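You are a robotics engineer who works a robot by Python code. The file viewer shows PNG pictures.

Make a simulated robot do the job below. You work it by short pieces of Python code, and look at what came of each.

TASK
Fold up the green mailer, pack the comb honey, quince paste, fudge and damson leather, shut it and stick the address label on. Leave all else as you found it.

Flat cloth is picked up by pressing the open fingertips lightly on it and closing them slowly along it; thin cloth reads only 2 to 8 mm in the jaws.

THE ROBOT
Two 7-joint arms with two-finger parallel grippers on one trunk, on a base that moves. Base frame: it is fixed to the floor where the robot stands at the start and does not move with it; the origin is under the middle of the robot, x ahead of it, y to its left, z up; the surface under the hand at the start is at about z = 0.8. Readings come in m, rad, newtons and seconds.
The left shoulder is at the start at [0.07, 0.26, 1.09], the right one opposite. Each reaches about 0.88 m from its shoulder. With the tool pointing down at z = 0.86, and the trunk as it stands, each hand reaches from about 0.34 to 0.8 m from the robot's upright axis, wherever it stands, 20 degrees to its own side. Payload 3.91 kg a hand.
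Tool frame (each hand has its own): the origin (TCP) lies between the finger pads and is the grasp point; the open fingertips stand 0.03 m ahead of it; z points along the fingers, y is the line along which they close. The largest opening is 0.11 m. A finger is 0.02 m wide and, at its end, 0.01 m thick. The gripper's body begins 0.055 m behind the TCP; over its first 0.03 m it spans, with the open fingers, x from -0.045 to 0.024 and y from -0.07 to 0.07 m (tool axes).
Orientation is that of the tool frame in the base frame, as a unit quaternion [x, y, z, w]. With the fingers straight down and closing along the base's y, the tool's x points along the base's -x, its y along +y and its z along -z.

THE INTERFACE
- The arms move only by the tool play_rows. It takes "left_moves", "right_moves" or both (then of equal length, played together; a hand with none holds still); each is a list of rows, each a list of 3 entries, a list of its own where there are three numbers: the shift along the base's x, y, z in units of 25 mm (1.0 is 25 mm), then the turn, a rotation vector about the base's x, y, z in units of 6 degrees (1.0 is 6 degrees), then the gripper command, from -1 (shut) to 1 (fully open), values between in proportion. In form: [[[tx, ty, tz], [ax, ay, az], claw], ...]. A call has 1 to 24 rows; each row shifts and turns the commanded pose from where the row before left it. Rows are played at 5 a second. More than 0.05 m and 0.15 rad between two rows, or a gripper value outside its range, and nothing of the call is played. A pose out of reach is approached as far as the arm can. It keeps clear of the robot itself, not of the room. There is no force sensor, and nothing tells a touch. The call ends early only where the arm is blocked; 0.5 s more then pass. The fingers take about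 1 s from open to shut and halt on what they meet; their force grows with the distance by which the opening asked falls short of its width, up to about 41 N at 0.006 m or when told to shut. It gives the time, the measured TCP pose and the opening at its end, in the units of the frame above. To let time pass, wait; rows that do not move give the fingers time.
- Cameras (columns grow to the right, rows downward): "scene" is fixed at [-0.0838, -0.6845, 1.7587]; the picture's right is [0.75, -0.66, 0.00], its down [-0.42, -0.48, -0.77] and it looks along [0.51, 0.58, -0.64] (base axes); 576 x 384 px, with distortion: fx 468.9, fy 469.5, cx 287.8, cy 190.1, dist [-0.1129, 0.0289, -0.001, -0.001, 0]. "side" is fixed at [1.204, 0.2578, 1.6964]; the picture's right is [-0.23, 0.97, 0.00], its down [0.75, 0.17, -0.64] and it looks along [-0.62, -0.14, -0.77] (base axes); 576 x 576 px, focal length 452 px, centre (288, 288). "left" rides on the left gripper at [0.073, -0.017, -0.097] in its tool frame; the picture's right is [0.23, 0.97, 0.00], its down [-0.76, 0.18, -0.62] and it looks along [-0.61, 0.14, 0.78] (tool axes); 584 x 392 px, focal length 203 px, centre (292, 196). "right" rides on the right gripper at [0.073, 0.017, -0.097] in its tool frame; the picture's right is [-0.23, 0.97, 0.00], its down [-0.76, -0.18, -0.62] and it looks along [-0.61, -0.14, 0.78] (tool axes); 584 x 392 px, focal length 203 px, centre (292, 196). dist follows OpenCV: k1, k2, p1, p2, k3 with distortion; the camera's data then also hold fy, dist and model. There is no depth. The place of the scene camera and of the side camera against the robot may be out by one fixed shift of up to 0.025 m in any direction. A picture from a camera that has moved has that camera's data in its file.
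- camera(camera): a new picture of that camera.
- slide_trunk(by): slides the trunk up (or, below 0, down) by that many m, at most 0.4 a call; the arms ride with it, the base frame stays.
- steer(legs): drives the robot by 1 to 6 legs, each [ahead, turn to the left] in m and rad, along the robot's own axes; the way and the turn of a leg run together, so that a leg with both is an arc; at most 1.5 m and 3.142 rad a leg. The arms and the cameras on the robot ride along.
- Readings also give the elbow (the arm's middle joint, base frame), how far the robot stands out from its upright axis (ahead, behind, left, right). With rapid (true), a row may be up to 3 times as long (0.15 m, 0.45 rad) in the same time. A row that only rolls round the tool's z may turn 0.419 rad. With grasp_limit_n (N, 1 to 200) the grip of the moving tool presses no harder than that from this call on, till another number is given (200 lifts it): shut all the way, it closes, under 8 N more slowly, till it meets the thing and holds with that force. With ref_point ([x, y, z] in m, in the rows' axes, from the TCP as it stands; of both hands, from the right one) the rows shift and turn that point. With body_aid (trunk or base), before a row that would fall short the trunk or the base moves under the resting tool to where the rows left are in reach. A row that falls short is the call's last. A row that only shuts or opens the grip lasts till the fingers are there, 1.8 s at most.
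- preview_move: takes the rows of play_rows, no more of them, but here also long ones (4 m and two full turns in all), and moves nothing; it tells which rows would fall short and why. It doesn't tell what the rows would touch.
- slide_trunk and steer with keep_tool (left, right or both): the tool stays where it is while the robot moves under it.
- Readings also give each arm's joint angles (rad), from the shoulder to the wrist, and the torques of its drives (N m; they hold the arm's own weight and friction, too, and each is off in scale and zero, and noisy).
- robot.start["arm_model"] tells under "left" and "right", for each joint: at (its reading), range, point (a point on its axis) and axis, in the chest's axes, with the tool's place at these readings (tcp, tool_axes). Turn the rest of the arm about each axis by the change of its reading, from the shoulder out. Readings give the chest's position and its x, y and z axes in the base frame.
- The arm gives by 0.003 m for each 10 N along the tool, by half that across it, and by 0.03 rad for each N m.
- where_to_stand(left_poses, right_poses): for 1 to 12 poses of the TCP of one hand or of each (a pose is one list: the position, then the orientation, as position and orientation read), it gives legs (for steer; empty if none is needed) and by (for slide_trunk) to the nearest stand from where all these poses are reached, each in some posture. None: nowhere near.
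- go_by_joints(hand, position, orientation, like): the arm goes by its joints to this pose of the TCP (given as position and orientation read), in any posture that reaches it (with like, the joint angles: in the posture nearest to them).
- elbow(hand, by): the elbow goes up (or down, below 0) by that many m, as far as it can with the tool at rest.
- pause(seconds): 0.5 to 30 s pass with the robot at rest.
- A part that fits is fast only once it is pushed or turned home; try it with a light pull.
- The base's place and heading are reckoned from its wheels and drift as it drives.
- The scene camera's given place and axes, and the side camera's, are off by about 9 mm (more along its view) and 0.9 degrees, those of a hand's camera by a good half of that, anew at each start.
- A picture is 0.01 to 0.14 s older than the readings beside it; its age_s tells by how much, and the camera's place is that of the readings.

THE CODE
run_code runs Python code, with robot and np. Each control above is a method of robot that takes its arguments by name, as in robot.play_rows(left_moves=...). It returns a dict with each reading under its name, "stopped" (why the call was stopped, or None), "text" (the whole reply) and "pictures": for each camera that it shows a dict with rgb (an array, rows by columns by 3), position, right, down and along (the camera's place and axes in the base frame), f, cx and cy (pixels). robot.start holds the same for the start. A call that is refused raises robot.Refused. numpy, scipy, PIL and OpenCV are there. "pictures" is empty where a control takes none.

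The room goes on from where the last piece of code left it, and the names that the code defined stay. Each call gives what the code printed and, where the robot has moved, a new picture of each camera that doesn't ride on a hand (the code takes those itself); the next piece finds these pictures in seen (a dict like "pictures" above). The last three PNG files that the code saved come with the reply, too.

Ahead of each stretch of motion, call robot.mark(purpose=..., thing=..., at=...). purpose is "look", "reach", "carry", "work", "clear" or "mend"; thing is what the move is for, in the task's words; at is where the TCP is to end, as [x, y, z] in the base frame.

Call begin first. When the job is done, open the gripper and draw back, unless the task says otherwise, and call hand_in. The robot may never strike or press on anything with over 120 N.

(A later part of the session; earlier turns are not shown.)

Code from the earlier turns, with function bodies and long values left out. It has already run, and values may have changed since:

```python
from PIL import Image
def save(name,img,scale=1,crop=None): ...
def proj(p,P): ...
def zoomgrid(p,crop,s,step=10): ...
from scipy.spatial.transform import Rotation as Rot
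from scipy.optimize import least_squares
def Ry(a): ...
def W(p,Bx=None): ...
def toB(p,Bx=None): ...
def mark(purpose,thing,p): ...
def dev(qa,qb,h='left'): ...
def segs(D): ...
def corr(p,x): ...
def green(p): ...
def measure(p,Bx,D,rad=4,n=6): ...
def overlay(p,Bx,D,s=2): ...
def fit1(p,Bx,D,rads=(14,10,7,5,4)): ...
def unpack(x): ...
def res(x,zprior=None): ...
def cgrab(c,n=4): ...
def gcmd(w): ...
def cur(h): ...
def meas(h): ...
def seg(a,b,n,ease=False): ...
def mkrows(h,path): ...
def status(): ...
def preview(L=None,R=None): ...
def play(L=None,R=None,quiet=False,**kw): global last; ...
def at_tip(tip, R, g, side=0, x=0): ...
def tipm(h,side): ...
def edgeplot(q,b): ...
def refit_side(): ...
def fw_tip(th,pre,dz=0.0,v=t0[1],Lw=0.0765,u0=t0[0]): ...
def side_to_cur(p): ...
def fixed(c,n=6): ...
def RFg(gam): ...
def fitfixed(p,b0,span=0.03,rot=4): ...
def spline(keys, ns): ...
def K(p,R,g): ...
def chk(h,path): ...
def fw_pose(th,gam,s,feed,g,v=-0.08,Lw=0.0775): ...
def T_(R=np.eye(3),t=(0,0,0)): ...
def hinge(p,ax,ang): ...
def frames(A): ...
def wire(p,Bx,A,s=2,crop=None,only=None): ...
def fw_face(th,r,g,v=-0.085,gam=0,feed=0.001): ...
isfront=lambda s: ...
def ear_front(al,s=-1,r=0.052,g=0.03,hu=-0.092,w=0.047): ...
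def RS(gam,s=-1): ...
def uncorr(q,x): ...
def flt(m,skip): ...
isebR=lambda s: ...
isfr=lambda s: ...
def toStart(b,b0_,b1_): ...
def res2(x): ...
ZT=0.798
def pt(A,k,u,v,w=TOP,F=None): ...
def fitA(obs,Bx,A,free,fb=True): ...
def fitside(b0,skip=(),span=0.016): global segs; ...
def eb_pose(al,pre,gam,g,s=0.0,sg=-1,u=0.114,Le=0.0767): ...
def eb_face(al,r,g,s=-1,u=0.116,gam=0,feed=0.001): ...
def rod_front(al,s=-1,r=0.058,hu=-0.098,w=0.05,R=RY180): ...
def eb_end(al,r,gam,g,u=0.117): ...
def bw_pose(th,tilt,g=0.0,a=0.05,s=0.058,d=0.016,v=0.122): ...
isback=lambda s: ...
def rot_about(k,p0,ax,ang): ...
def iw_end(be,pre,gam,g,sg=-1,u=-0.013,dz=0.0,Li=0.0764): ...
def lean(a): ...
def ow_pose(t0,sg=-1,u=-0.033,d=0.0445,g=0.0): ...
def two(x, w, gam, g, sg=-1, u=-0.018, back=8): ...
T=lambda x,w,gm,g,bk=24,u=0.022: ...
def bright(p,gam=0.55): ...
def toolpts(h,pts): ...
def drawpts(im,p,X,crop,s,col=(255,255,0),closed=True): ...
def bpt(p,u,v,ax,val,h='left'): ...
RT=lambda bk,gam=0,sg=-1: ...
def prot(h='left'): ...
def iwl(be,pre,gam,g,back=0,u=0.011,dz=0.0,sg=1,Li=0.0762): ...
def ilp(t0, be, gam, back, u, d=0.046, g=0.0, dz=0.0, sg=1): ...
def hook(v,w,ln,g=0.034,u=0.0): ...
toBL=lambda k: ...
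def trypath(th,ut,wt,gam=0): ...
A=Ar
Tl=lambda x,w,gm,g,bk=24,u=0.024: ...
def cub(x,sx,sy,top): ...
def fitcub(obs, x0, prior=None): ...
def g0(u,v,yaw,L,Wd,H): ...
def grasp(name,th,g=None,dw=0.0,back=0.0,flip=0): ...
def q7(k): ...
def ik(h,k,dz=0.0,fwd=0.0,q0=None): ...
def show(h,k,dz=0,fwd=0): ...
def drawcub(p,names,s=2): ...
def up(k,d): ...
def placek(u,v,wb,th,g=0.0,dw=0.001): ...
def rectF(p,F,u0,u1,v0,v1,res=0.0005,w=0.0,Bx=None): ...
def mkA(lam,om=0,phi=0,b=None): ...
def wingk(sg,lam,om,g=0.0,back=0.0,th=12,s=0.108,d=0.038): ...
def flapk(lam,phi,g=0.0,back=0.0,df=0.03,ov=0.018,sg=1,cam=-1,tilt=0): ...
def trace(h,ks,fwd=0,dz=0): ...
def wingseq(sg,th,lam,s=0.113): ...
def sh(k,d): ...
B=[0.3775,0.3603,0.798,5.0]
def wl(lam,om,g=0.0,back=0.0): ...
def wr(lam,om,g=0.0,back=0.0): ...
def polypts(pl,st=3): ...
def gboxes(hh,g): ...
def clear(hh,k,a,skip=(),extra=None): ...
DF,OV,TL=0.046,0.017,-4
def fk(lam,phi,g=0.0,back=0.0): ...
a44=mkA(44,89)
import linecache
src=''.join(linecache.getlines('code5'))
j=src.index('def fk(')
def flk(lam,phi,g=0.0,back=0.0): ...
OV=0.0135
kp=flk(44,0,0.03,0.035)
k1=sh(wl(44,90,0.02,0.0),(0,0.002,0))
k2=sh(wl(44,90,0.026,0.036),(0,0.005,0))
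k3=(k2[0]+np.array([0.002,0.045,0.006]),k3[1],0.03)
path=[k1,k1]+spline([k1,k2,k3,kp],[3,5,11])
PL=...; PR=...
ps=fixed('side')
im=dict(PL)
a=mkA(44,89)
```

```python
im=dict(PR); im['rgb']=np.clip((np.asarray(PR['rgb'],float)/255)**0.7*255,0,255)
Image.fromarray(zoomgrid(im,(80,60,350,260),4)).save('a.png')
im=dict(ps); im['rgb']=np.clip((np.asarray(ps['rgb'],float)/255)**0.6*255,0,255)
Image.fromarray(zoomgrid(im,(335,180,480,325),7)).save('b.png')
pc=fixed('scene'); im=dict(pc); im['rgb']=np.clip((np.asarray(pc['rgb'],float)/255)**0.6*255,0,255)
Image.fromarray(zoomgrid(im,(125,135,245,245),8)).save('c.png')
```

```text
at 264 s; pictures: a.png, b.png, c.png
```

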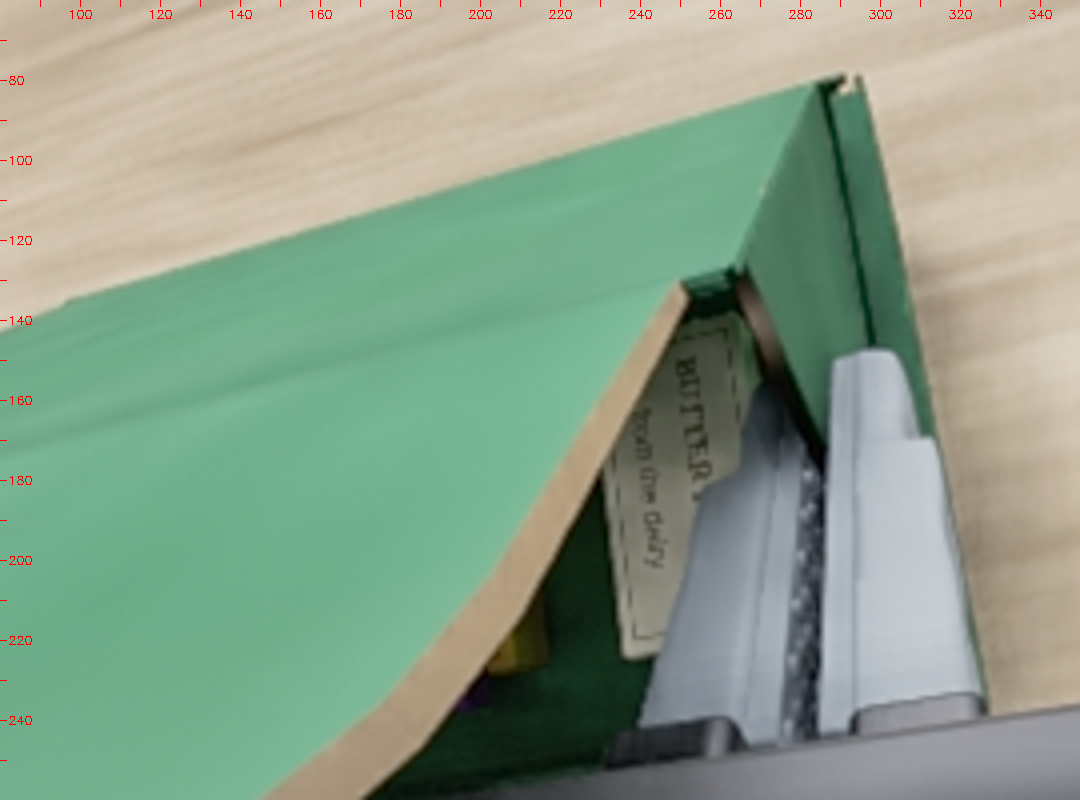

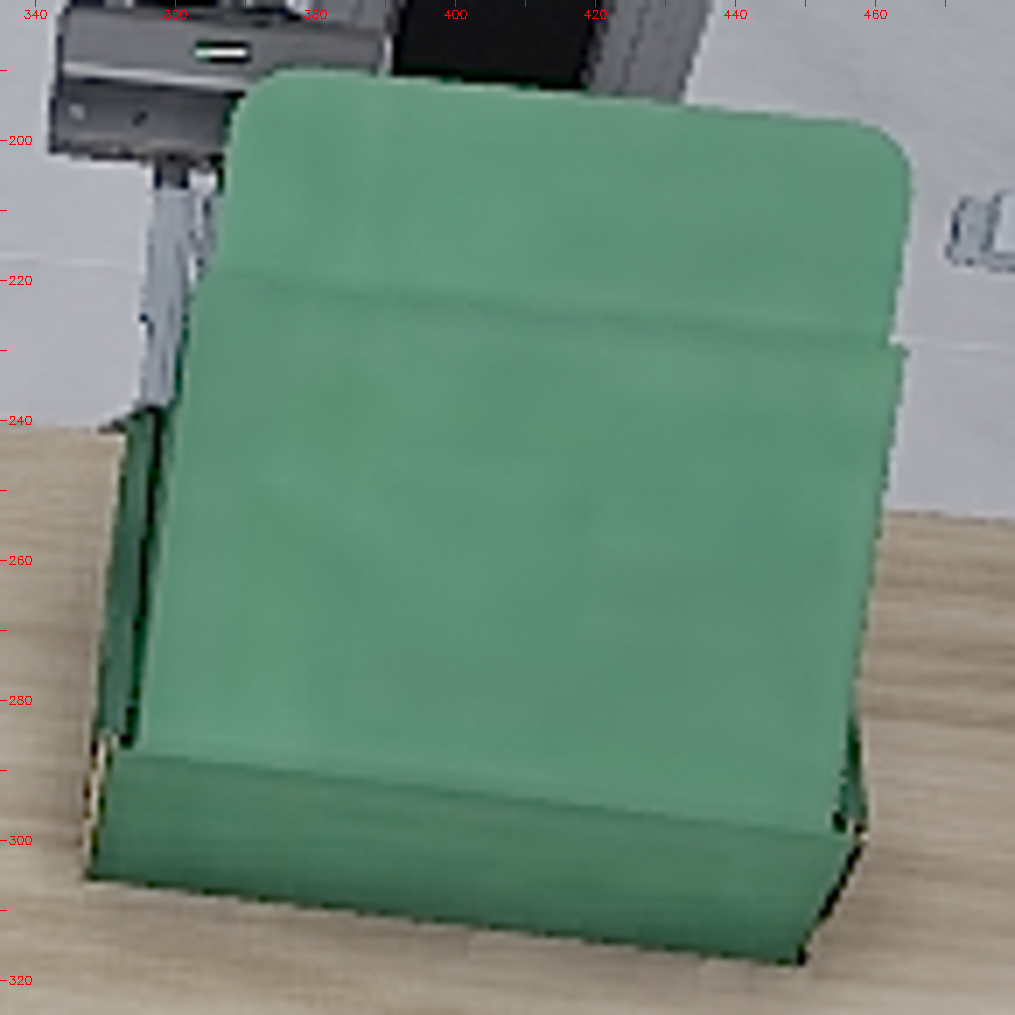

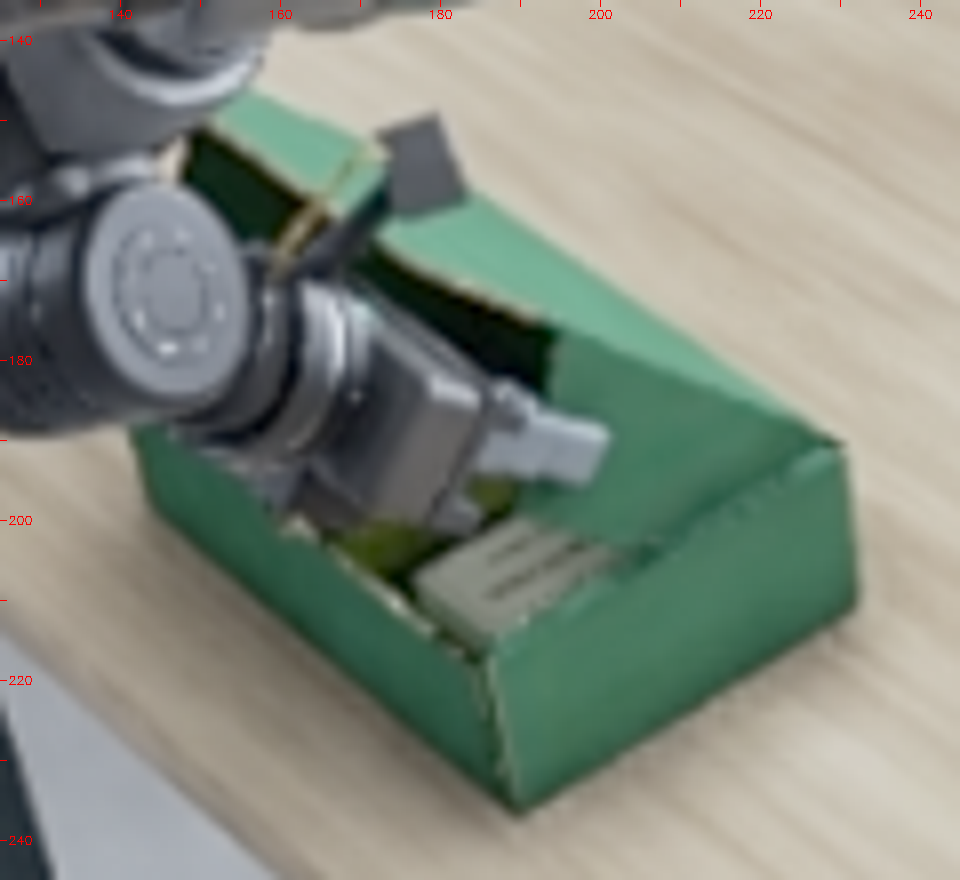

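```python
obs=[(PR,'oR',81.5,-203,294.5,79,0.0),(PR,'b',157.5,-122,290.5,78.5,0.0),(PR,'b',157.5,122,97,135.5,0.0),(PR,'lid',316,-113,264,126.5,0.0),(PR,'flap',316,-108.4,250.5,130,0.0),
     (PL,'lid',316,113,310.5,95.5,0.0),(PL,'flap',372,108.4,289.5,164,0.0015),
     (ps,'base',82.5,-126.5,347,305.5,0.0),(ps,'base',82.5,126.5,449.5,317.7,0.0),(ps,'lid',316,113,464.8,230,0.0),(ps,'oR',81.5,-203,348.5,285,0.0),(ps,'oL',81.5,203,458.7,297.5,0.0),(ps,'b',157.5,122,458,300,0.0),(ps,'b',157.5,-122,351,287,0.0),
     (pc,'base',-82.5,-126.5,190,237,0.0),(pc,'base',82.5,-126.5,232.3,210.5,0.0),(pc,'oR',81.5,-203,231,191.5,0.0),(pc,'oR',-81.5,-203,186.5,217,0.0),(pc,'lid',316,-113,194.5,175.5,0.0)]
def fitO(obs,Bx,a0,free,offs):
    def un(x):
        b=[Bx[0]+x[0],Bx[1]+x[1],ZT,Bx[3]+x[2]]; a=dict(a0); a.update(zip(free,x[3:3+len(free)])); return b,a,x[3+len(free):].reshape(-1,2)
    def f(x):
        b,a,of=un(x); F=frames(a); r=[]
        for o in obs:
            d=proj(o[0],W(pt(a,o[1],o[2],o[3],*o[6:],F=F),b))-o[4:6]
            for i,p in enumerate(offs):
                if p is o[0]: d=d+of[i]
            r.append(d*(1.5 if any(p is o[0] for p in offs) else 0.7))
        return np.r_[np.concatenate(r),x[:3]/[0.02,0.02,5],of.ravel()/3]
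    s=least_squares(f,np.r_[0,0,0,[a0[k] for k in free],np.zeros(2*len(offs))].astype(float),x_scale=np.r_[.01,.01,1,np.ones(len(free))*5,np.ones(2*len(offs))])
    b,a,of=un(s.x); print(np.round(b,4),{k:round(float(a[k]),1) for k in free},np.round(of,1).tolist(),np.round(s.fun[:2*len(obs)],1)); return [float(x) for x in b],a
B4,A4=fitO(obs,B,mkA(44,90),['b','lid','flap'],[ps,pc])
print('lam',A4['b']+A4['lid']-90)
for u,v in ((316,108.4),(316,-108.4),(157.5,108),(157.5,-108)):
    print(np.round(toB(W(pt(A4,'lid',u,v,0.0015),B4))*1e3,1),np.round(pt(mkA(44,90),'lid',u,v,0.0015)*1e3,1))
```

```text
[0.3805 0.3596 0.798  5.0381] {'b': 88.5, 'lid': 45.1, 'flap': -0.6} [[1.1, -0.5], [-1.2, -0.3]] [ 0.6  1.5  0.2  1.7  0.5  1.6 -1.7  0.1  0.2 -0.4 -1.1 -2.6  0.5 -3.  -1.1  0.7  0.8  1.1 -1.5 -1.   1.5  0.3  1.   0.6 -1.1 -1.3  0.4 -0.3  0.2  1.   0.8
  0.2 -0.7 -0.6  0.   0.8 -0.2 -1.4]
lam 43.59804079887914
[-23.4 107.5 192.8] [-23.1 108.4 191.8]
[ -23.2 -109.3  192.8] [ -23.1 -108.4  191.8]
[ 85.9 107.1  78. ] [ 87.  108.   77.8]
[  86.1 -108.9   78. ] [  87.  -108.    77.8]
at 264 s; pictures: none, as the robot has not moved
```

```python
print([np.round(proj(PL,toolpts('left',[[0.01,s*0.01465,0.032]])[0]),1) for s in (-1,1)])
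Bold=list(B); B=[0.3805,0.3600,0.798,5.03]; A['b']=88.5
DF,OV,TL=0.050,0.014,-2
LAM=43.6
es=np.array([-np.sin(np.radians(LAM)),0,np.cos(np.radians(LAM))])
kg=sh(flk(LAM,0,0.016,0),es*0.0012+np.array([0.001,0.0005,0]))
path=seg(cur('left'),kg,4,'out')+[(kg[0],kg[1],0.0)]
mark('reach','green mailer',kg[0])
play(path,None,grasp_limit_n=200)
PL=cgrab('left'); ps=fixed('side')
im=dict(PL); im['rgb']=np.clip((np.asarray(PL['rgb'],float)/255)**0.6*255,0,255)
Image.fromarray(zoomgrid(im,(230,0,370,220),5)).save('a.png')
Image.fromarray(zoomgrid(ps,(430,180,500,260),8)).save('b.png')
a=mkA(LAM,89)
for n,u,v in (('lid',316,113),('flap',316,108.4),('flap',372,108.4),('wL',310.7,113)):
    print(n,u,v,[np.round(proj(PL,W(pt(a,n,u,v,w))),1) for w in (0,0.003)],np.round(proj(ps,W(pt(a,n,u,v,0))),1))
```

```text
[array([272.3, 145.7]), array([313. , 154.7])]
left pos [-61.8 127.1 228.7] err [-2.   0.2 -0.3] rot err [-0.78 -1.19 -0.24] g 1.9/0.0 [ 1.    0.74 -1.7   1.64  0.16  0.7   0.22]
right pos [ -47.5 -112.7  157.6] err [-1.2  0.1  1.4] rot err [-0.29  0.19 -0.09] g 2.4/0.0 [ 1.5   0.16 -2.27  2.09 -1.44 -1.17  0.63]
lid 316 113 [array([314.6,  96.1]), array([308.9,  94.7])] [462.9 229.8]
flap 316 108.4 [array([314. ,  93.5]), array([308.4,  92.1])] [460.8 229.6]
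flap 372 108.4 [array([291.1, 178.4]), array([286.9, 177.6])] [464.5 204.6]
wL 310.7 113 [array([315.1,  84.6]), array([314.5,  83.1])] [463.  232.2]
at 266 s; pictures: scene, side, a.png, b.png
```

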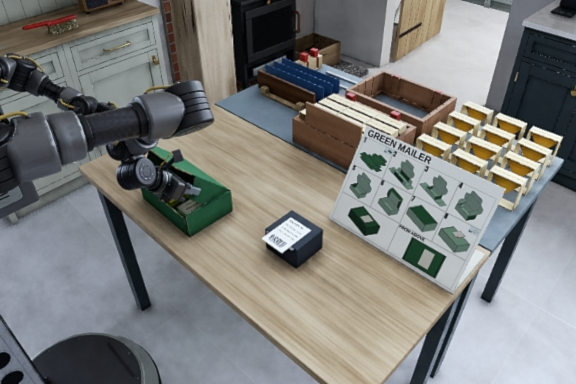

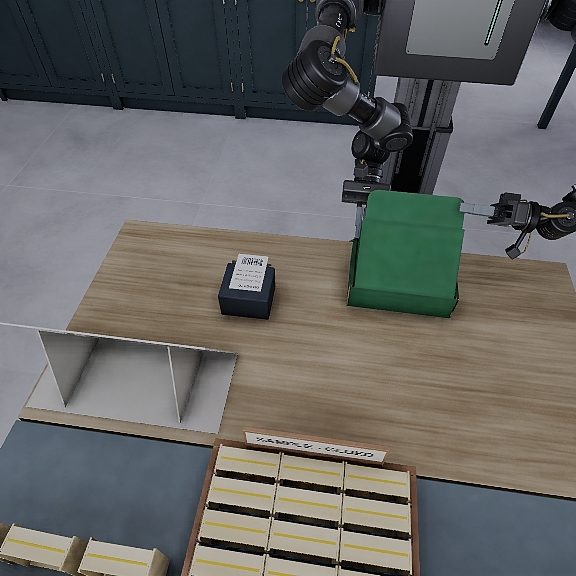

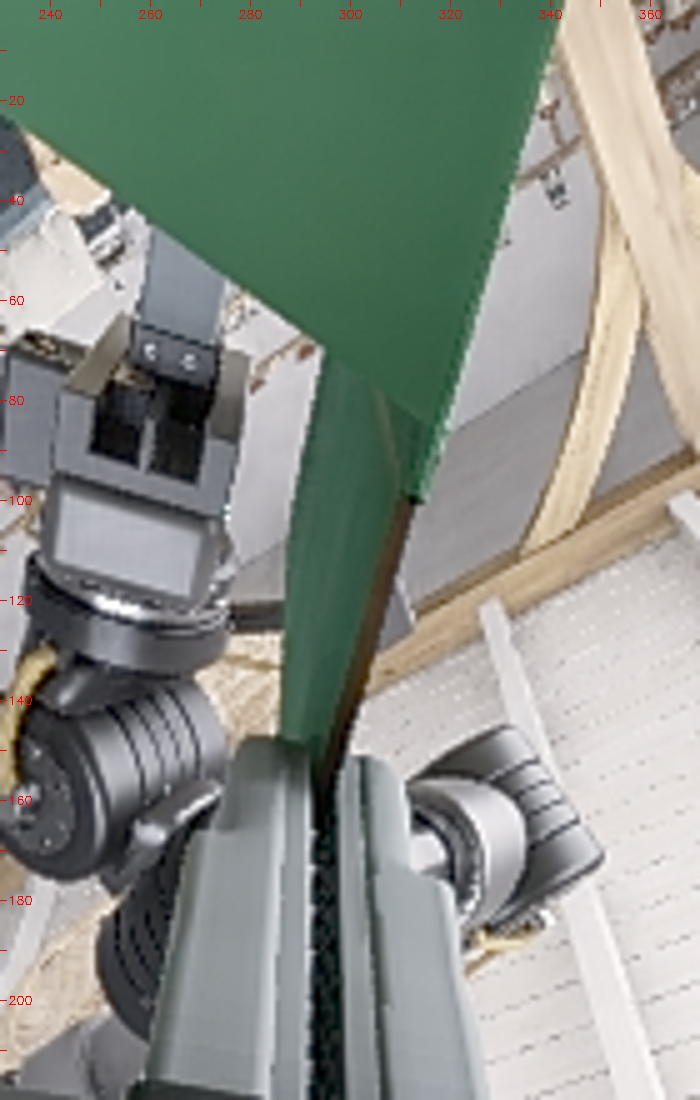

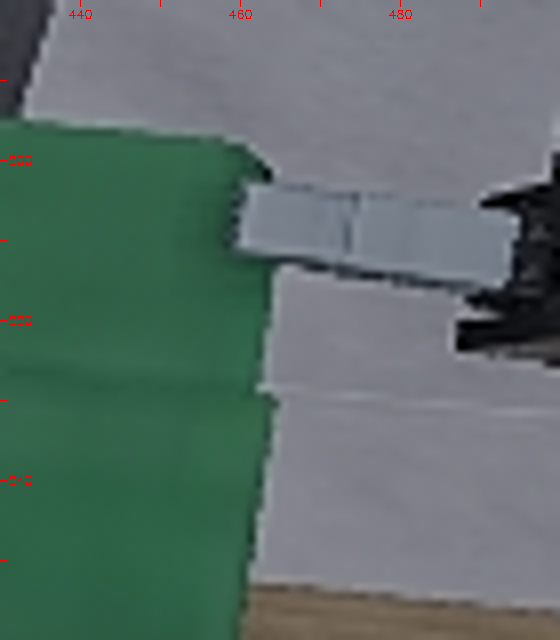

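```python
DF=0.0494
def wr2(g,back,dv):  # relative to the present pinch
    p,R,_=cur('right'); return (p-back*R[:,2]+np.array([0,dv,0]),R,g)
RD=np.column_stack([(0,-1,0),(-1,0,0),(0,0,-1)]).astype(float)   # down, camera to the right
def RDt(t): return Ry(-t)@RD      # hand's top leaning to the robot by t
print(RDt(15)[:,2])
k1=wr2(0.02,0,-0.002); k2=wr2(0.026,0.036,-0.005)
k5=at_tip([-0.118,-0.045,0.098],RDt(15),0.0)
k3=seg(k2,k5,7)[1]; k3=(k2[0]+np.array([0.0,-0.05,0.004]),k3[1],0.02)
k4=seg(k2,k5,7)[5]; k4=(np.array([-0.135,-0.150,0.150]),k4[1],0.0)
pr=[k1,k1]+spline([k1,k2,k3,k4,k5],[3,4,9,7])
n=16; ss=np.arange(1,n+1)/n; e=0.7*ss+0.3*ss*ss*(3-2*ss)
phis=np.r_[np.zeros(8),100.5*e,100.5]; lams=np.r_[np.full(8,LAM),LAM+(60-LAM)*e**1.5,60]
off0=cur('left')[0]-flk(LAM,0)[0]; print(off0*1e3)
wt=np.r_[np.ones(8),1-e,0]
pl=[sh(flk(l,p),off0*w+(1-w)*np.array([0.001,0.0005,0.0])) for l,p,w in zip(lams,phis,wt)]
print(len(pl),len(pr),chk('left',pl),chk('right',pr))
for i,(k,l,p) in enumerate(zip(pr,lams,phis)): print(i,round(l),round(p),np.round(k[0]*1e3),clear('right',k,mkA(l,89,p))[:2])
trace('right',[(i,k) for i,k in enumerate(pr) if i%3==0])
preview(pl,pr)
```

```text
[ 0.2588  0.     -0.9659]
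[-0.2413  0.5     1.3035]
25 25 (np.float64(0.009791027154935681), np.float64(8.50015278705198)) (np.float64(0.021015385808136913), np.float64(6.690252521789018))
0 44 0 [ -46. -115.  156.] [(7.0, 'wR', 'F-'), (7.1, 'wR', 'f-')]
1 44 0 [ -46. -115.  156.] [(7.0, 'wR', 'F-'), (7.1, 'wR', 'f-')]
2 44 0 [ -59. -115.  167.] [(8.2, 'wR', 'f-'), (11.2, 'wR', 'f+')]
3 44 0 [ -69. -116.  176.] [(8.5, 'wR', 'f-'), (14.1, 'wR', 'f+')]
4 44 0 [ -73. -118.  180.] [(10.1, 'wR', 'f-'), (17.6, 'wR', 'f+')]
5 44 0 [ -73. -126.  182.] [(6.1, 'wR', 'f-'), (13.7, 'flap', 'rail')]
6 44 0 [ -73. -144.  183.] [(6.6, 'flap', 'rail'), (12.8, 'wR', 'f-')]
7 44 0 [ -73. -160.  184.] [(13.1, 'flap', 'rail'), (27.4, 'wR', 'f-')]
8 44 5 [ -73. -168.  184.] [(14.9, 'flap', 'rail'), (34.8, 'flap', 'F-')]
9 44 10 [ -75. -167.  183.] [(11.3, 'flap', 'rail'), (32.5, 'flap', 'F-')]
10 45 16 [ -81. -167.  181.] [(8.7, 'flap', 'rail'), (30.9, 'flap', 'F-')]
11 45 22 [ -89. -165.  178.] [(13.8, 'flap', 'rail'), (30.9, 'flap', 'F-')]
12 46 29 [ -99. -164.  173.] [(22.4, 'flap', 'rail'), (32.0, 'flap', 'F-')]
13 47 36 [-109. -162.  168.] [(31.6, 'flap', 'rail'), (33.6, 'flap', 'F-')]
14 48 43 [-119. -159.  163.] [(35.4, 'flap', 'F-'), (40.9, 'flap', 'rail')]
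15 49 50 [-127. -157.  158.] [(36.9, 'flap', 'F-'), (46.0, 'flap', 'f-')]
16 51 57 [-133. -153.  154.] [(37.2, 'flap', 'F-'), (45.3, 'flap', 'f-')]
17 52 65 [-135. -150.  150.] [(35.8, 'flap', 'F-'), (43.4, 'flap', 'f-')]
18 53 72 [-135. -144.  147.] [(33.4, 'flap', 'F-'), (39.2, 'flap', 'f-')]
19 55 78 [-135. -134.  143.] [(31.8, 'flap', 'F-'), (33.0, 'flap', 'f-')]
20 56 85 [-134. -120.  140.] [(26.6, 'flap', 'f-'), (33.5, 'flap', 'F-')]
21 58 90 [-133. -104.  137.] [(26.3, 'flap', 'f-'), (35.3, 'flap', 'f+')]
22 59 96 [-132.  -85.  134.] [(30.3, 'flap', 'f-'), (37.7, 'f', 'f-')]
23 60 100 [-130.  -66.  132.] [(34.1, 'flap', 'f-'), (34.2, 'f', 'f-')]
24 60 100 [-126.  -45.  129.] [(30.1, 'f', 'f-'), (30.6, 'flap', 'f-')]
   0 [ 1.55  0.13 -2.36  2.09 -1.31 -1.16  0.6 ] e0.2/0.1 m0.15
   3 [ 1.64 -0.1  -2.57  2.21 -1.46 -1.11  1.1 ] e0.4/0.2 m0.00
   6 [ 1.71 -0.01 -2.56  2.26 -1.31 -1.04  1.13] e0.2/0.1 m0.01
   9 [ 1.72  0.19 -2.42  2.25 -1.23 -0.91  1.12] e0.1/0.0 m0.15
   12 [ 1.71  0.21 -2.38  2.27 -1.21 -0.79  1.37] e0.1/0.0 m0.18
   15 [ 1.67  0.25 -2.33  2.29 -1.18 -0.72  1.6 ] e0.1/0.0 m0.23
   18 [ 1.61  0.32 -2.24  2.25 -1.15 -0.66  1.69] e0.1/0.0 m0.26
   21 [ 1.58  0.23 -2.2   2.18 -1.14 -0.6   1.8 ] e0.0/0.0 m0.32
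   24 [ 1.55  0.11 -2.14  2.05 -1.14 -0.52  1.88] e0.0/0.0 m0.33
preview: every row is in reach
at 266 s; pictures: scene, side
```

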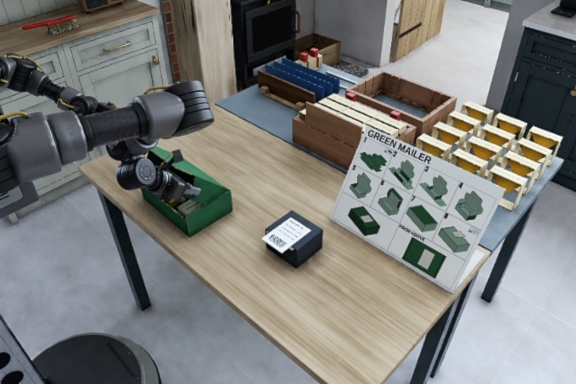

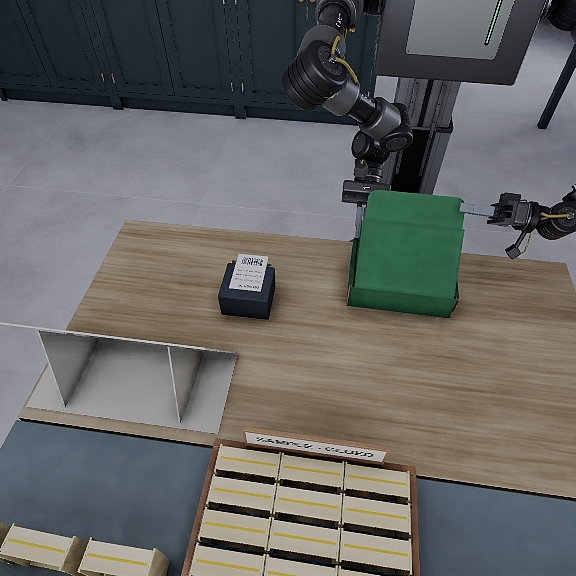

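```python
k3=seg(k2,k5,14)[1]; k3=(k2[0]+np.array([0.0,-0.058,0.002]),k3[1],0.02)
k4=seg(k2,k5,7)[5]; k4=(np.array([-0.135,-0.155,0.150]),k4[1],0.0)
pr=[k1,k1]+spline([k1,k2,k3,k4,k5],[3,3,9,7]); pl=pl[:24]
print(chk('right',pr),min(clear('right',k,mkA(l,89,p))[0] for k,l,p in list(zip(pr,lams,phis))[2:]))
if preview(pl,pr):
    mark('work','green mailer',pl[-1][0])
    play(pl,pr)
    PL=cgrab('left'); PR=cgrab('right'); ps=fixed('side'); pc=fixed('scene'); a=mkA(60,89,99)
    save('a.png',wire(PL,B,a,2)); save('b.png',wire(PR,B,a,2)); save('c.png',wire(pc,B,a,7,(120,130,250,250)))
```

```text
(np.float64(0.02751972883943384), np.float64(7.433613913098911)) (5.8, 'wR', 'f-')
preview: every row is in reach
left pos [-69.2 128.4 111.2] err [ 0.2  1.5 -0.5] rot err [ 0.57 -0.54 -0.44] g 1.8/0.0 [ 1.    0.54 -2.14  1.31  0.64  0.74 -1.66]
right pos [-127.5  -45.3  128.9] err [-1.2 -0.3 -0. ] rot err [0.41 0.26 0.01] g 0.1/0.0 [ 1.56  0.11 -2.16  2.05 -1.12 -0.52  1.88]
at 271 s; pictures: scene, side, a.png, b.png, c.png
```

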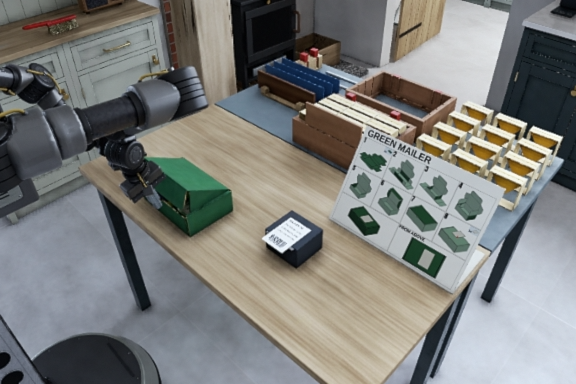

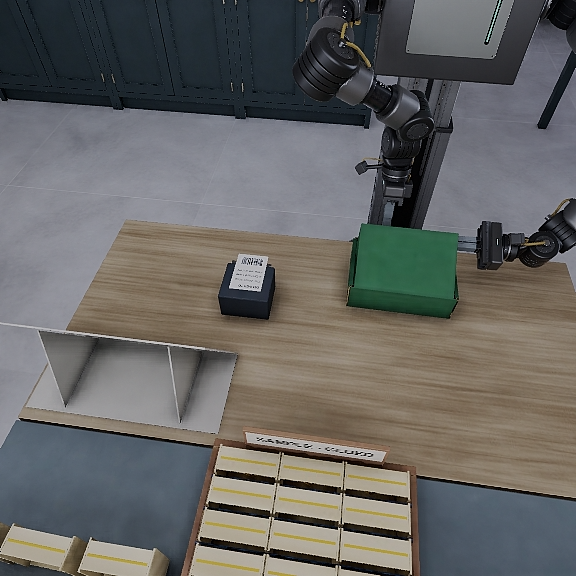

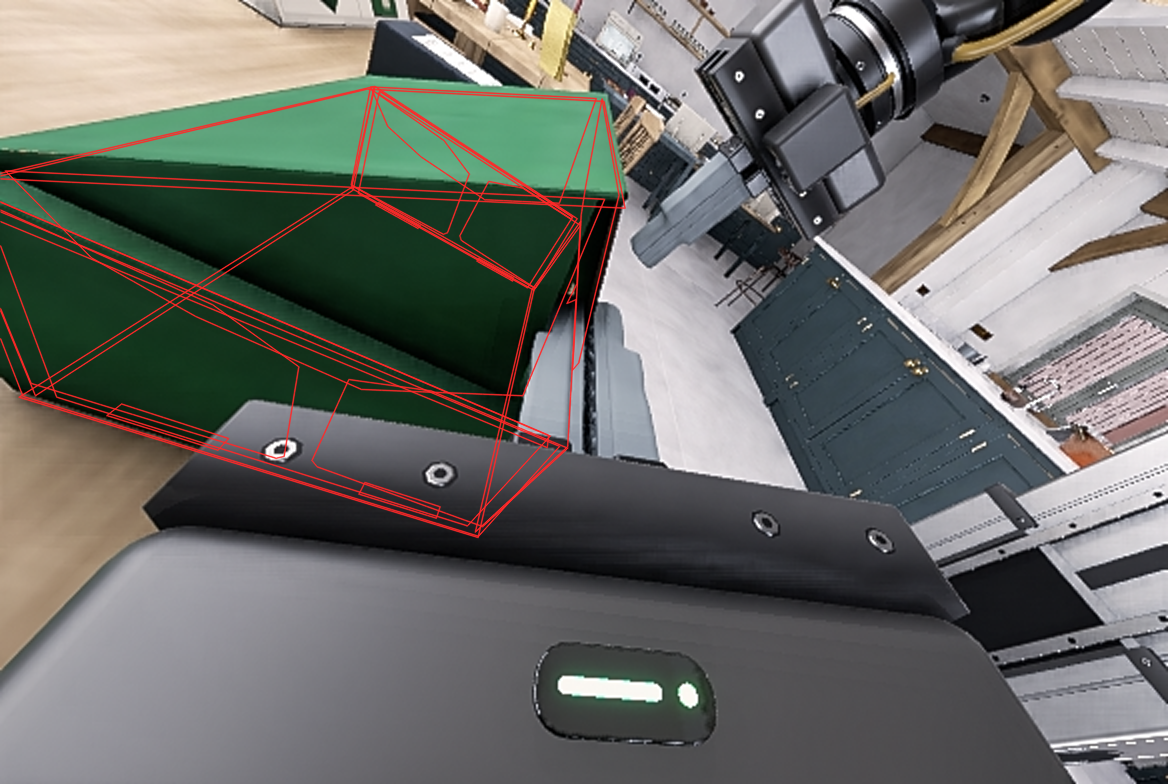

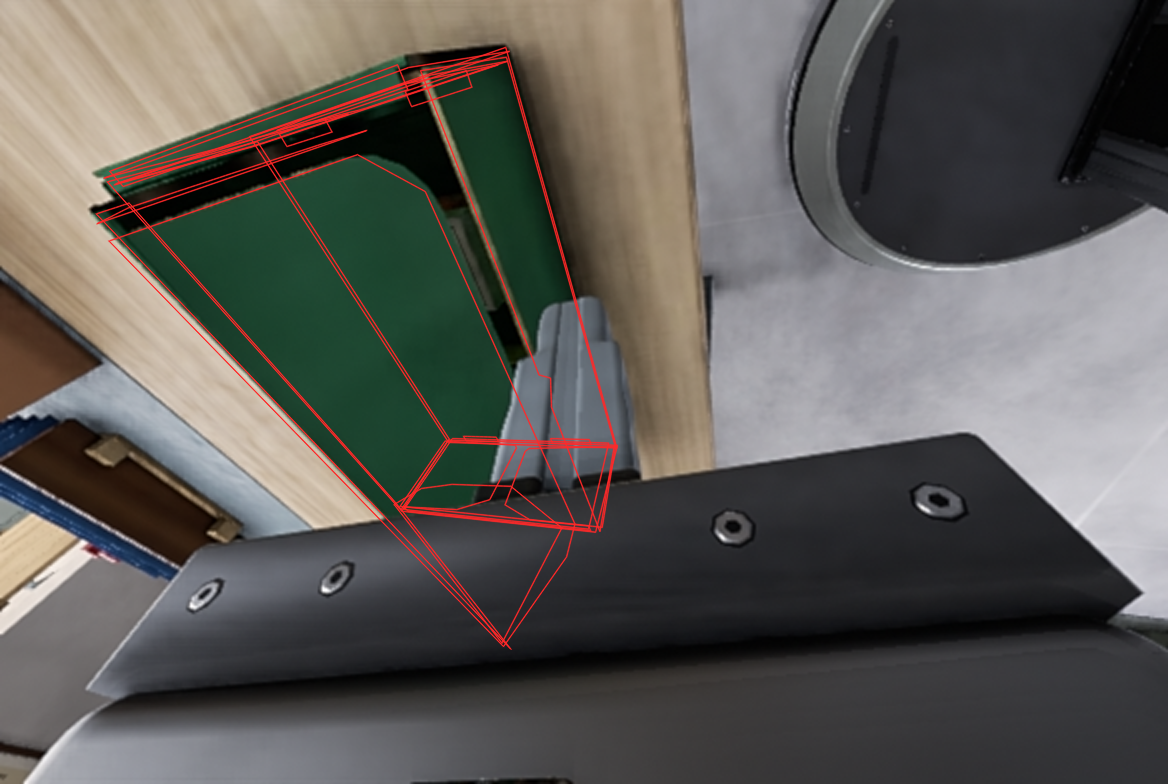

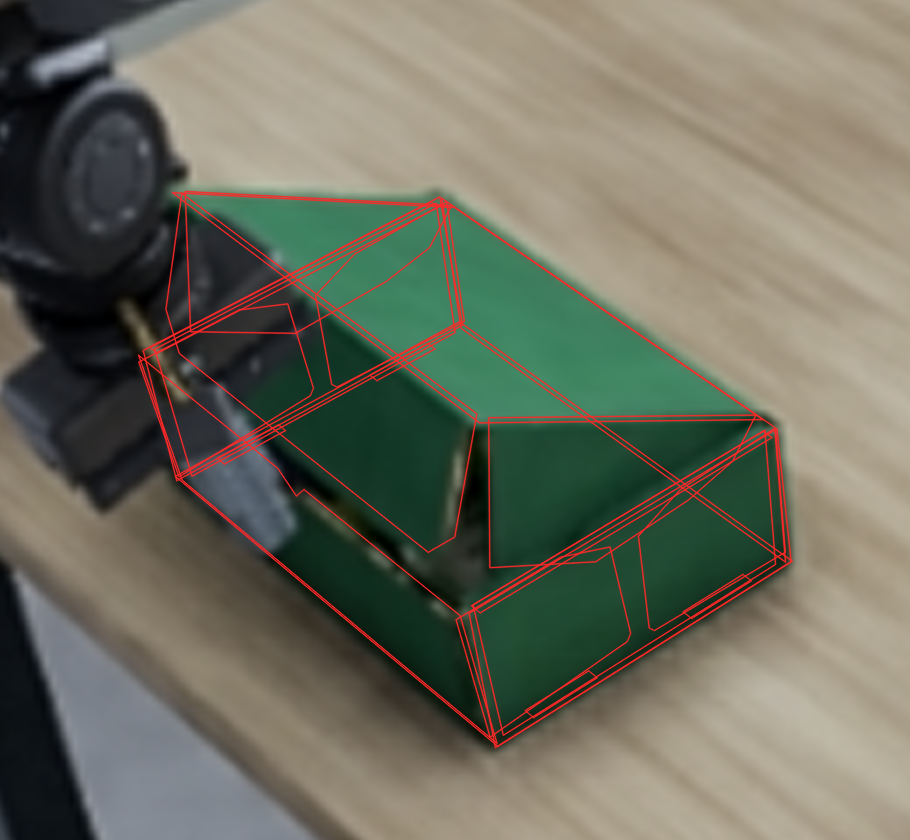

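```python
def gam(p,g=0.6):
    im=dict(p); im['rgb']=np.clip((np.asarray(p['rgb'],float)/255)**g*255,0,255); return im
Image.fromarray(zoomgrid(gam(PL,0.5),(0,20,330,240),4)).save('a.png')
Image.fromarray(zoomgrid(gam(PR),(30,10,320,270),4)).save('b.png')
Image.fromarray(zoomgrid(gam(pc),(125,145,245,245),9)).save('c.png')
```

```text
at 271 s; pictures: a.png, b.png, c.png
```

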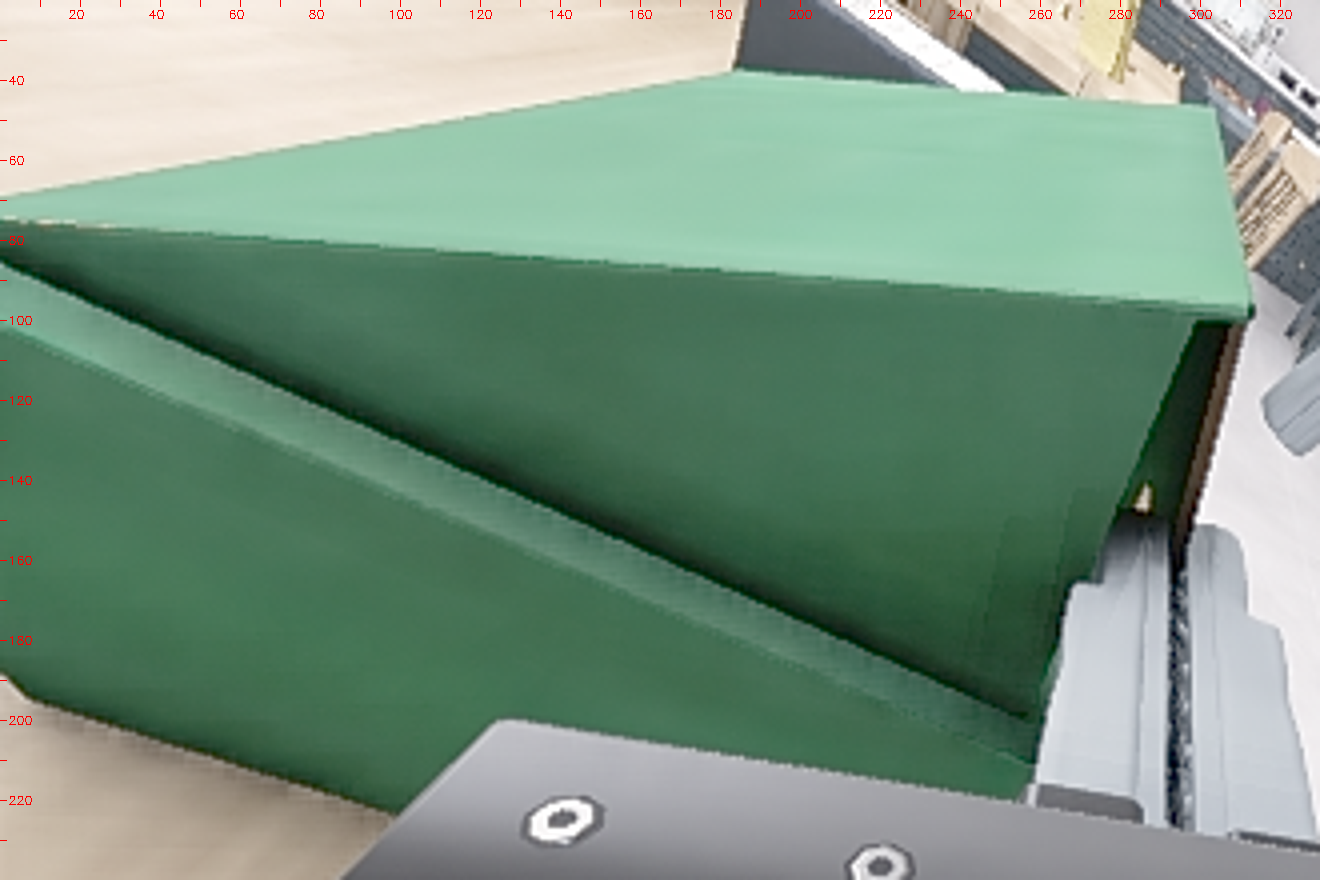

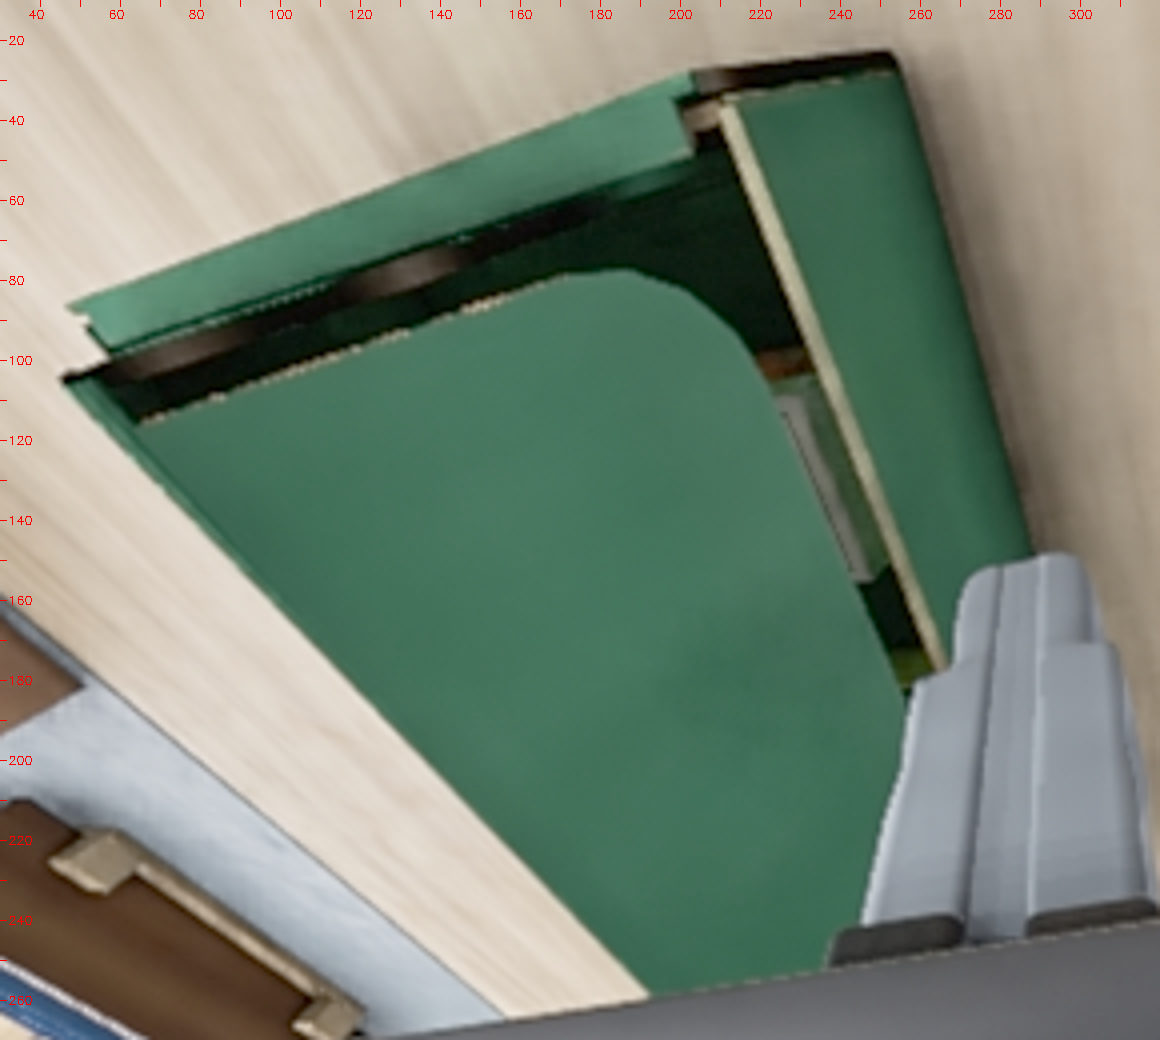

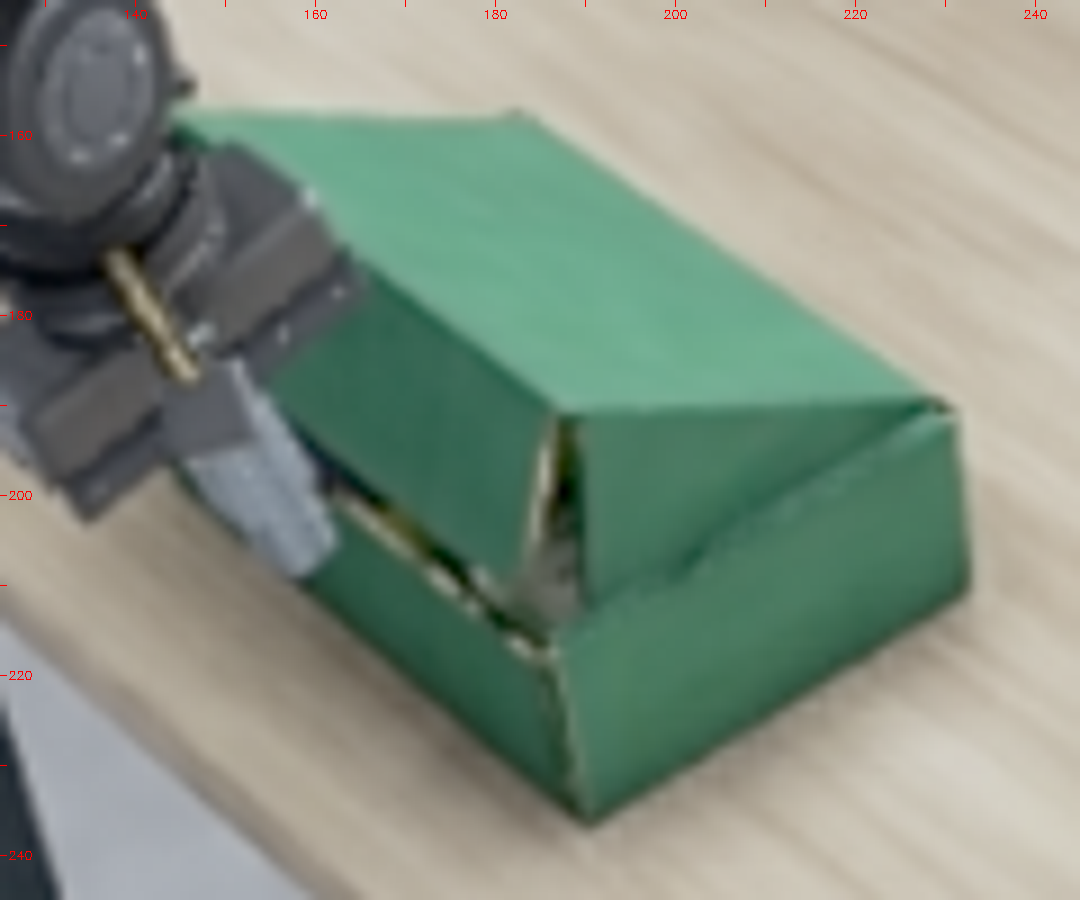

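```python
def fit6(obs,lines,a0,free,offs,Bx=None):
    Bx=B if Bx is None else Bx
    def un(x):
        a=dict(a0); a.update(zip(free,x[6:6+len(free)]))
        Rr=Rot.from_rotvec(np.radians(x[3:6])).as_matrix()
        return (lambda P:W(np.asarray(P)@Rr.T+x[:3],Bx)),a,x[6+len(free):].reshape(-1,2)
    def f(x):
        T,a,of=un(x); F=frames(a); r=[]
        def pj(p,P):
            d=proj(p,T(P))
            for i,q in enumerate(offs):
                if q is p: d=d+of[i]
            return d
        wg=lambda p:(0.7 if np.linalg.norm(p['position']-W([0,0,0]))<0.5 else 1.5)
        for o in obs: r.append((pj(o[0],pt(a,o[1],o[2],o[3],o[6],F=F))-o[4:6])*wg(o[0]))
        for p,n,q0,q1,w,pix in lines:
            u0,u1=pj(p,pt(a,n,*q0,w,F=F)),pj(p,pt(a,n,*q1,w,F=F)); t=(u1-u0)/np.linalg.norm(u1-u0)
            r.append(np.array([((np.array(x_)-u0)@np.array([-t[1],t[0]])) for x_ in pix])*wg(p))
        return np.r_[np.concatenate(r),x[:3]/[0.02,0.02,0.003],x[3:6]/[2,1,5],of.ravel()/2]
    s=least_squares(f,np.r_[np.zeros(6),[a0[k] for k in free],np.zeros(2*len(offs))].astype(float),x_scale=np.r_[.01,.01,.01,1,1,1,np.ones(len(free))*5,np.ones(2*len(offs))])
    T,a,of=un(s.x); print(np.round(s.x[:3]*1e3,1),np.round(s.x[3:6],2),{k:round(float(a[k]),1) for k in free},np.round(of,1).tolist()); print(np.round(s.fun[:-6-of.size],1)); return T,a
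obs=[(PR,'lid',316,-113,46,104.5,0),(PR,'flap',372,-108.4,173,78.5,0),(PR,'f',-157.6,-122,214.5,35.5,0),(PR,'f',-157.6,-122,210,36.5,0.003),(PR,'oR',-81.5,-203,203,28,0),(PR,'oR',81.5,-203,46.5,86.5,0),(PR,'base',-82.5,-126.5,254,23,0),
     (PL,'lid',316,113,313,96,0),(PL,'lid',316,-113,303.5,47,0),(PL,'lid',157.5,-113,184,37.5,0),(PL,'base',81.5,126.5,7,194,0),
     (pc,'base',-82.5,-126.5,190.5,237,0),(pc,'base',82.5,-126.5,233,211,0),(pc,'oR',81.5,-203,231.5,191.5,0),(pc,'oR',-81.5,-203,187,217,0),(pc,'lid',316,-113,188,191,0),(pc,'lid',316,113,144,157.5,0),(pc,'b',157.5,122,183,157,0)]
lines=[(PR,'flap',(386.8,-90),(386.8,0),0,[(222,107),(255,182)]),(PR,'f',(-157.6,-120),(-157.6,-10),0.003,[(229,88),(263,176)]),(PR,'lid',(316,-113),(316,0),0,[(192,259)]),(PR,'flap',(316,-108.4),(372,-108.4),0,[(64,116)]),
       (PL,'oL',(81,203),(-50,203),0,[(0,102),(258,212)]),(PL,'base',(81,126.5),(0,126.5),0,[(98,223)]),(PL,'lid',(170,113),(316,113),0,[(20,75.5)]),(pc,'flap',(386.8,-90),(386.8,0),0,[(176,207),(163,197.5)])]
T,a6=fit6(obs,lines,mkA(60,89,99),['b','lid','flap','f','oR','oL'],[pc])
print('lam',a6['b']+a6['lid']-90)
tip=pt(a6,'flap',386.8,0,0); hg=pt(a6,'lid',157.5,0,0.0015); wl_=pt(a6,'f',-157.6,0,0.003)
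print('tip',tip*1e3,'wall',wl_*1e3,'clearance',(np.linalg.norm(wl_-hg)-np.linalg.norm(tip-hg))*1e3)
print('in B frame: tip',toB(T(tip))*1e3,'wall',toB(T(wl_))*1e3, 'L',toB(T(pt(a6,'f',-157.6,110,0.003)))*1e3, 'hinge',toB(T(hg))*1e3)
```

```text
[-0.1 -0.1  3. ] [ 0.37 -0.24 -0.38] {'b': 87.2, 'lid': 64.4, 'flap': 101.5, 'f': 86.5, 'oR': 90.9, 'oL': 89.3} [[-0.7, 0.5]]
[-1.6  0.9  6.  -1.9 -0.5 -1.2 -0.5 -0.8 -1.3  1.1 -1.7 -0.1  1.1 -1.3  0.2  1.4 -0.7  2.1 -0.6  1.3 -1.3  2.5 -0.7  1.5  0.1  0.1 -1.5 -0.2 -1.2  1.2 -0.2
 -0.2  0.4 -0.2  1.1  0.5 -1.9 -2.   0.3  0.2 -1.4  0.4  0.3 -0.5 -2.4  0.9 -1.1 -2.4]
lam 61.5144417008641
tip [-76.5783   0.      86.2103] wall [-84.1935   0.      78.0481] clearance 7.4017588123495575
in B frame: tip [-77.0223  -0.1404  88.9126] wall [-84.6035  -0.0378  80.7194] L [-83.8838 109.9576  81.4312] hinge [84.3864 -1.147  81.271 ]
at 271 s; pictures: none, as the robot has not moved
```

```python
n=10; ss=np.arange(1,n+1)/n; e=np.clip(ss*1.6,0,1); e=e*e*(3-2*e)
lams=60+5.3*e; phis=100.5-1.5*e
pl=[sh(flk(l,p),(0.001,0.0005,0)) for l,p in zip(lams,phis)]
kA=at_tip([-0.098,-0.036,0.156],RDt(12),0.0); kB=at_tip([-0.040,-0.025,0.153],RDt(6),0.0)
kM=at_tip([-0.066,-0.030,0.166],RDt(9),0.0)
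pr=spline([cur('right'),kA,kM,kB],[4,3,3])
print(chk('left',pl),chk('right',pr),[clear('right',k,mkA(l,89,p))[0] for k,l,p in zip(pr,lams,phis)])
if preview(pl,pr):
    mark('work','green mailer',pl[-1][0])
    play(pl,pr)
    PL=cgrab('left'); PR=cgrab('right'); ps=fixed('side'); pc=fixed('scene'); a=mkA(66,89,99)
    save('a.png',gam(PL,0.6),2); save('b.png',gam(PR,0.7),2); Image.fromarray(zoomgrid(gam(pc),(125,145,245,245),9)).save('c.png')
```

```text
(np.float64(0.003394278890474427), np.float64(0.8910847999999761)) (np.float64(0.020296825444250415), np.float64(1.0000000000000009)) [(34.6, 'flap', 'f-'), (35.7, 'flap', 'f-'), (33.8, 'flap', 'f-'), (29.2, 'flap', 'f-'), (23.9, 'flap', 'f-'), (21.4, 'flap', 'f-'), (20.8, 'flap', 'f-'), (17.9, 'flap', 'f+'), (13.4, 'flap', 'f+'), (10.2, 'lid', 'f+')]
preview: every row is in reach
left pos [-74.4 126.3  97.4] err [-1.4 -0.6 -0.3] rot err [ 0.52 -0.57 -0.38] g 1.8/0.0 [ 0.96  0.52 -2.14  1.25  0.66  0.76 -1.71]
right pos [-43.5 -24.2 186.9] err [-0.1  0.8  2.1] rot err [ 0.35  0.88 -0.15] g 0.1/0.0 [ 1.67  0.13 -2.05  1.72 -1.09 -0.06  1.56]
at 274 s; pictures: scene, side, a.png, b.png, c.png
```

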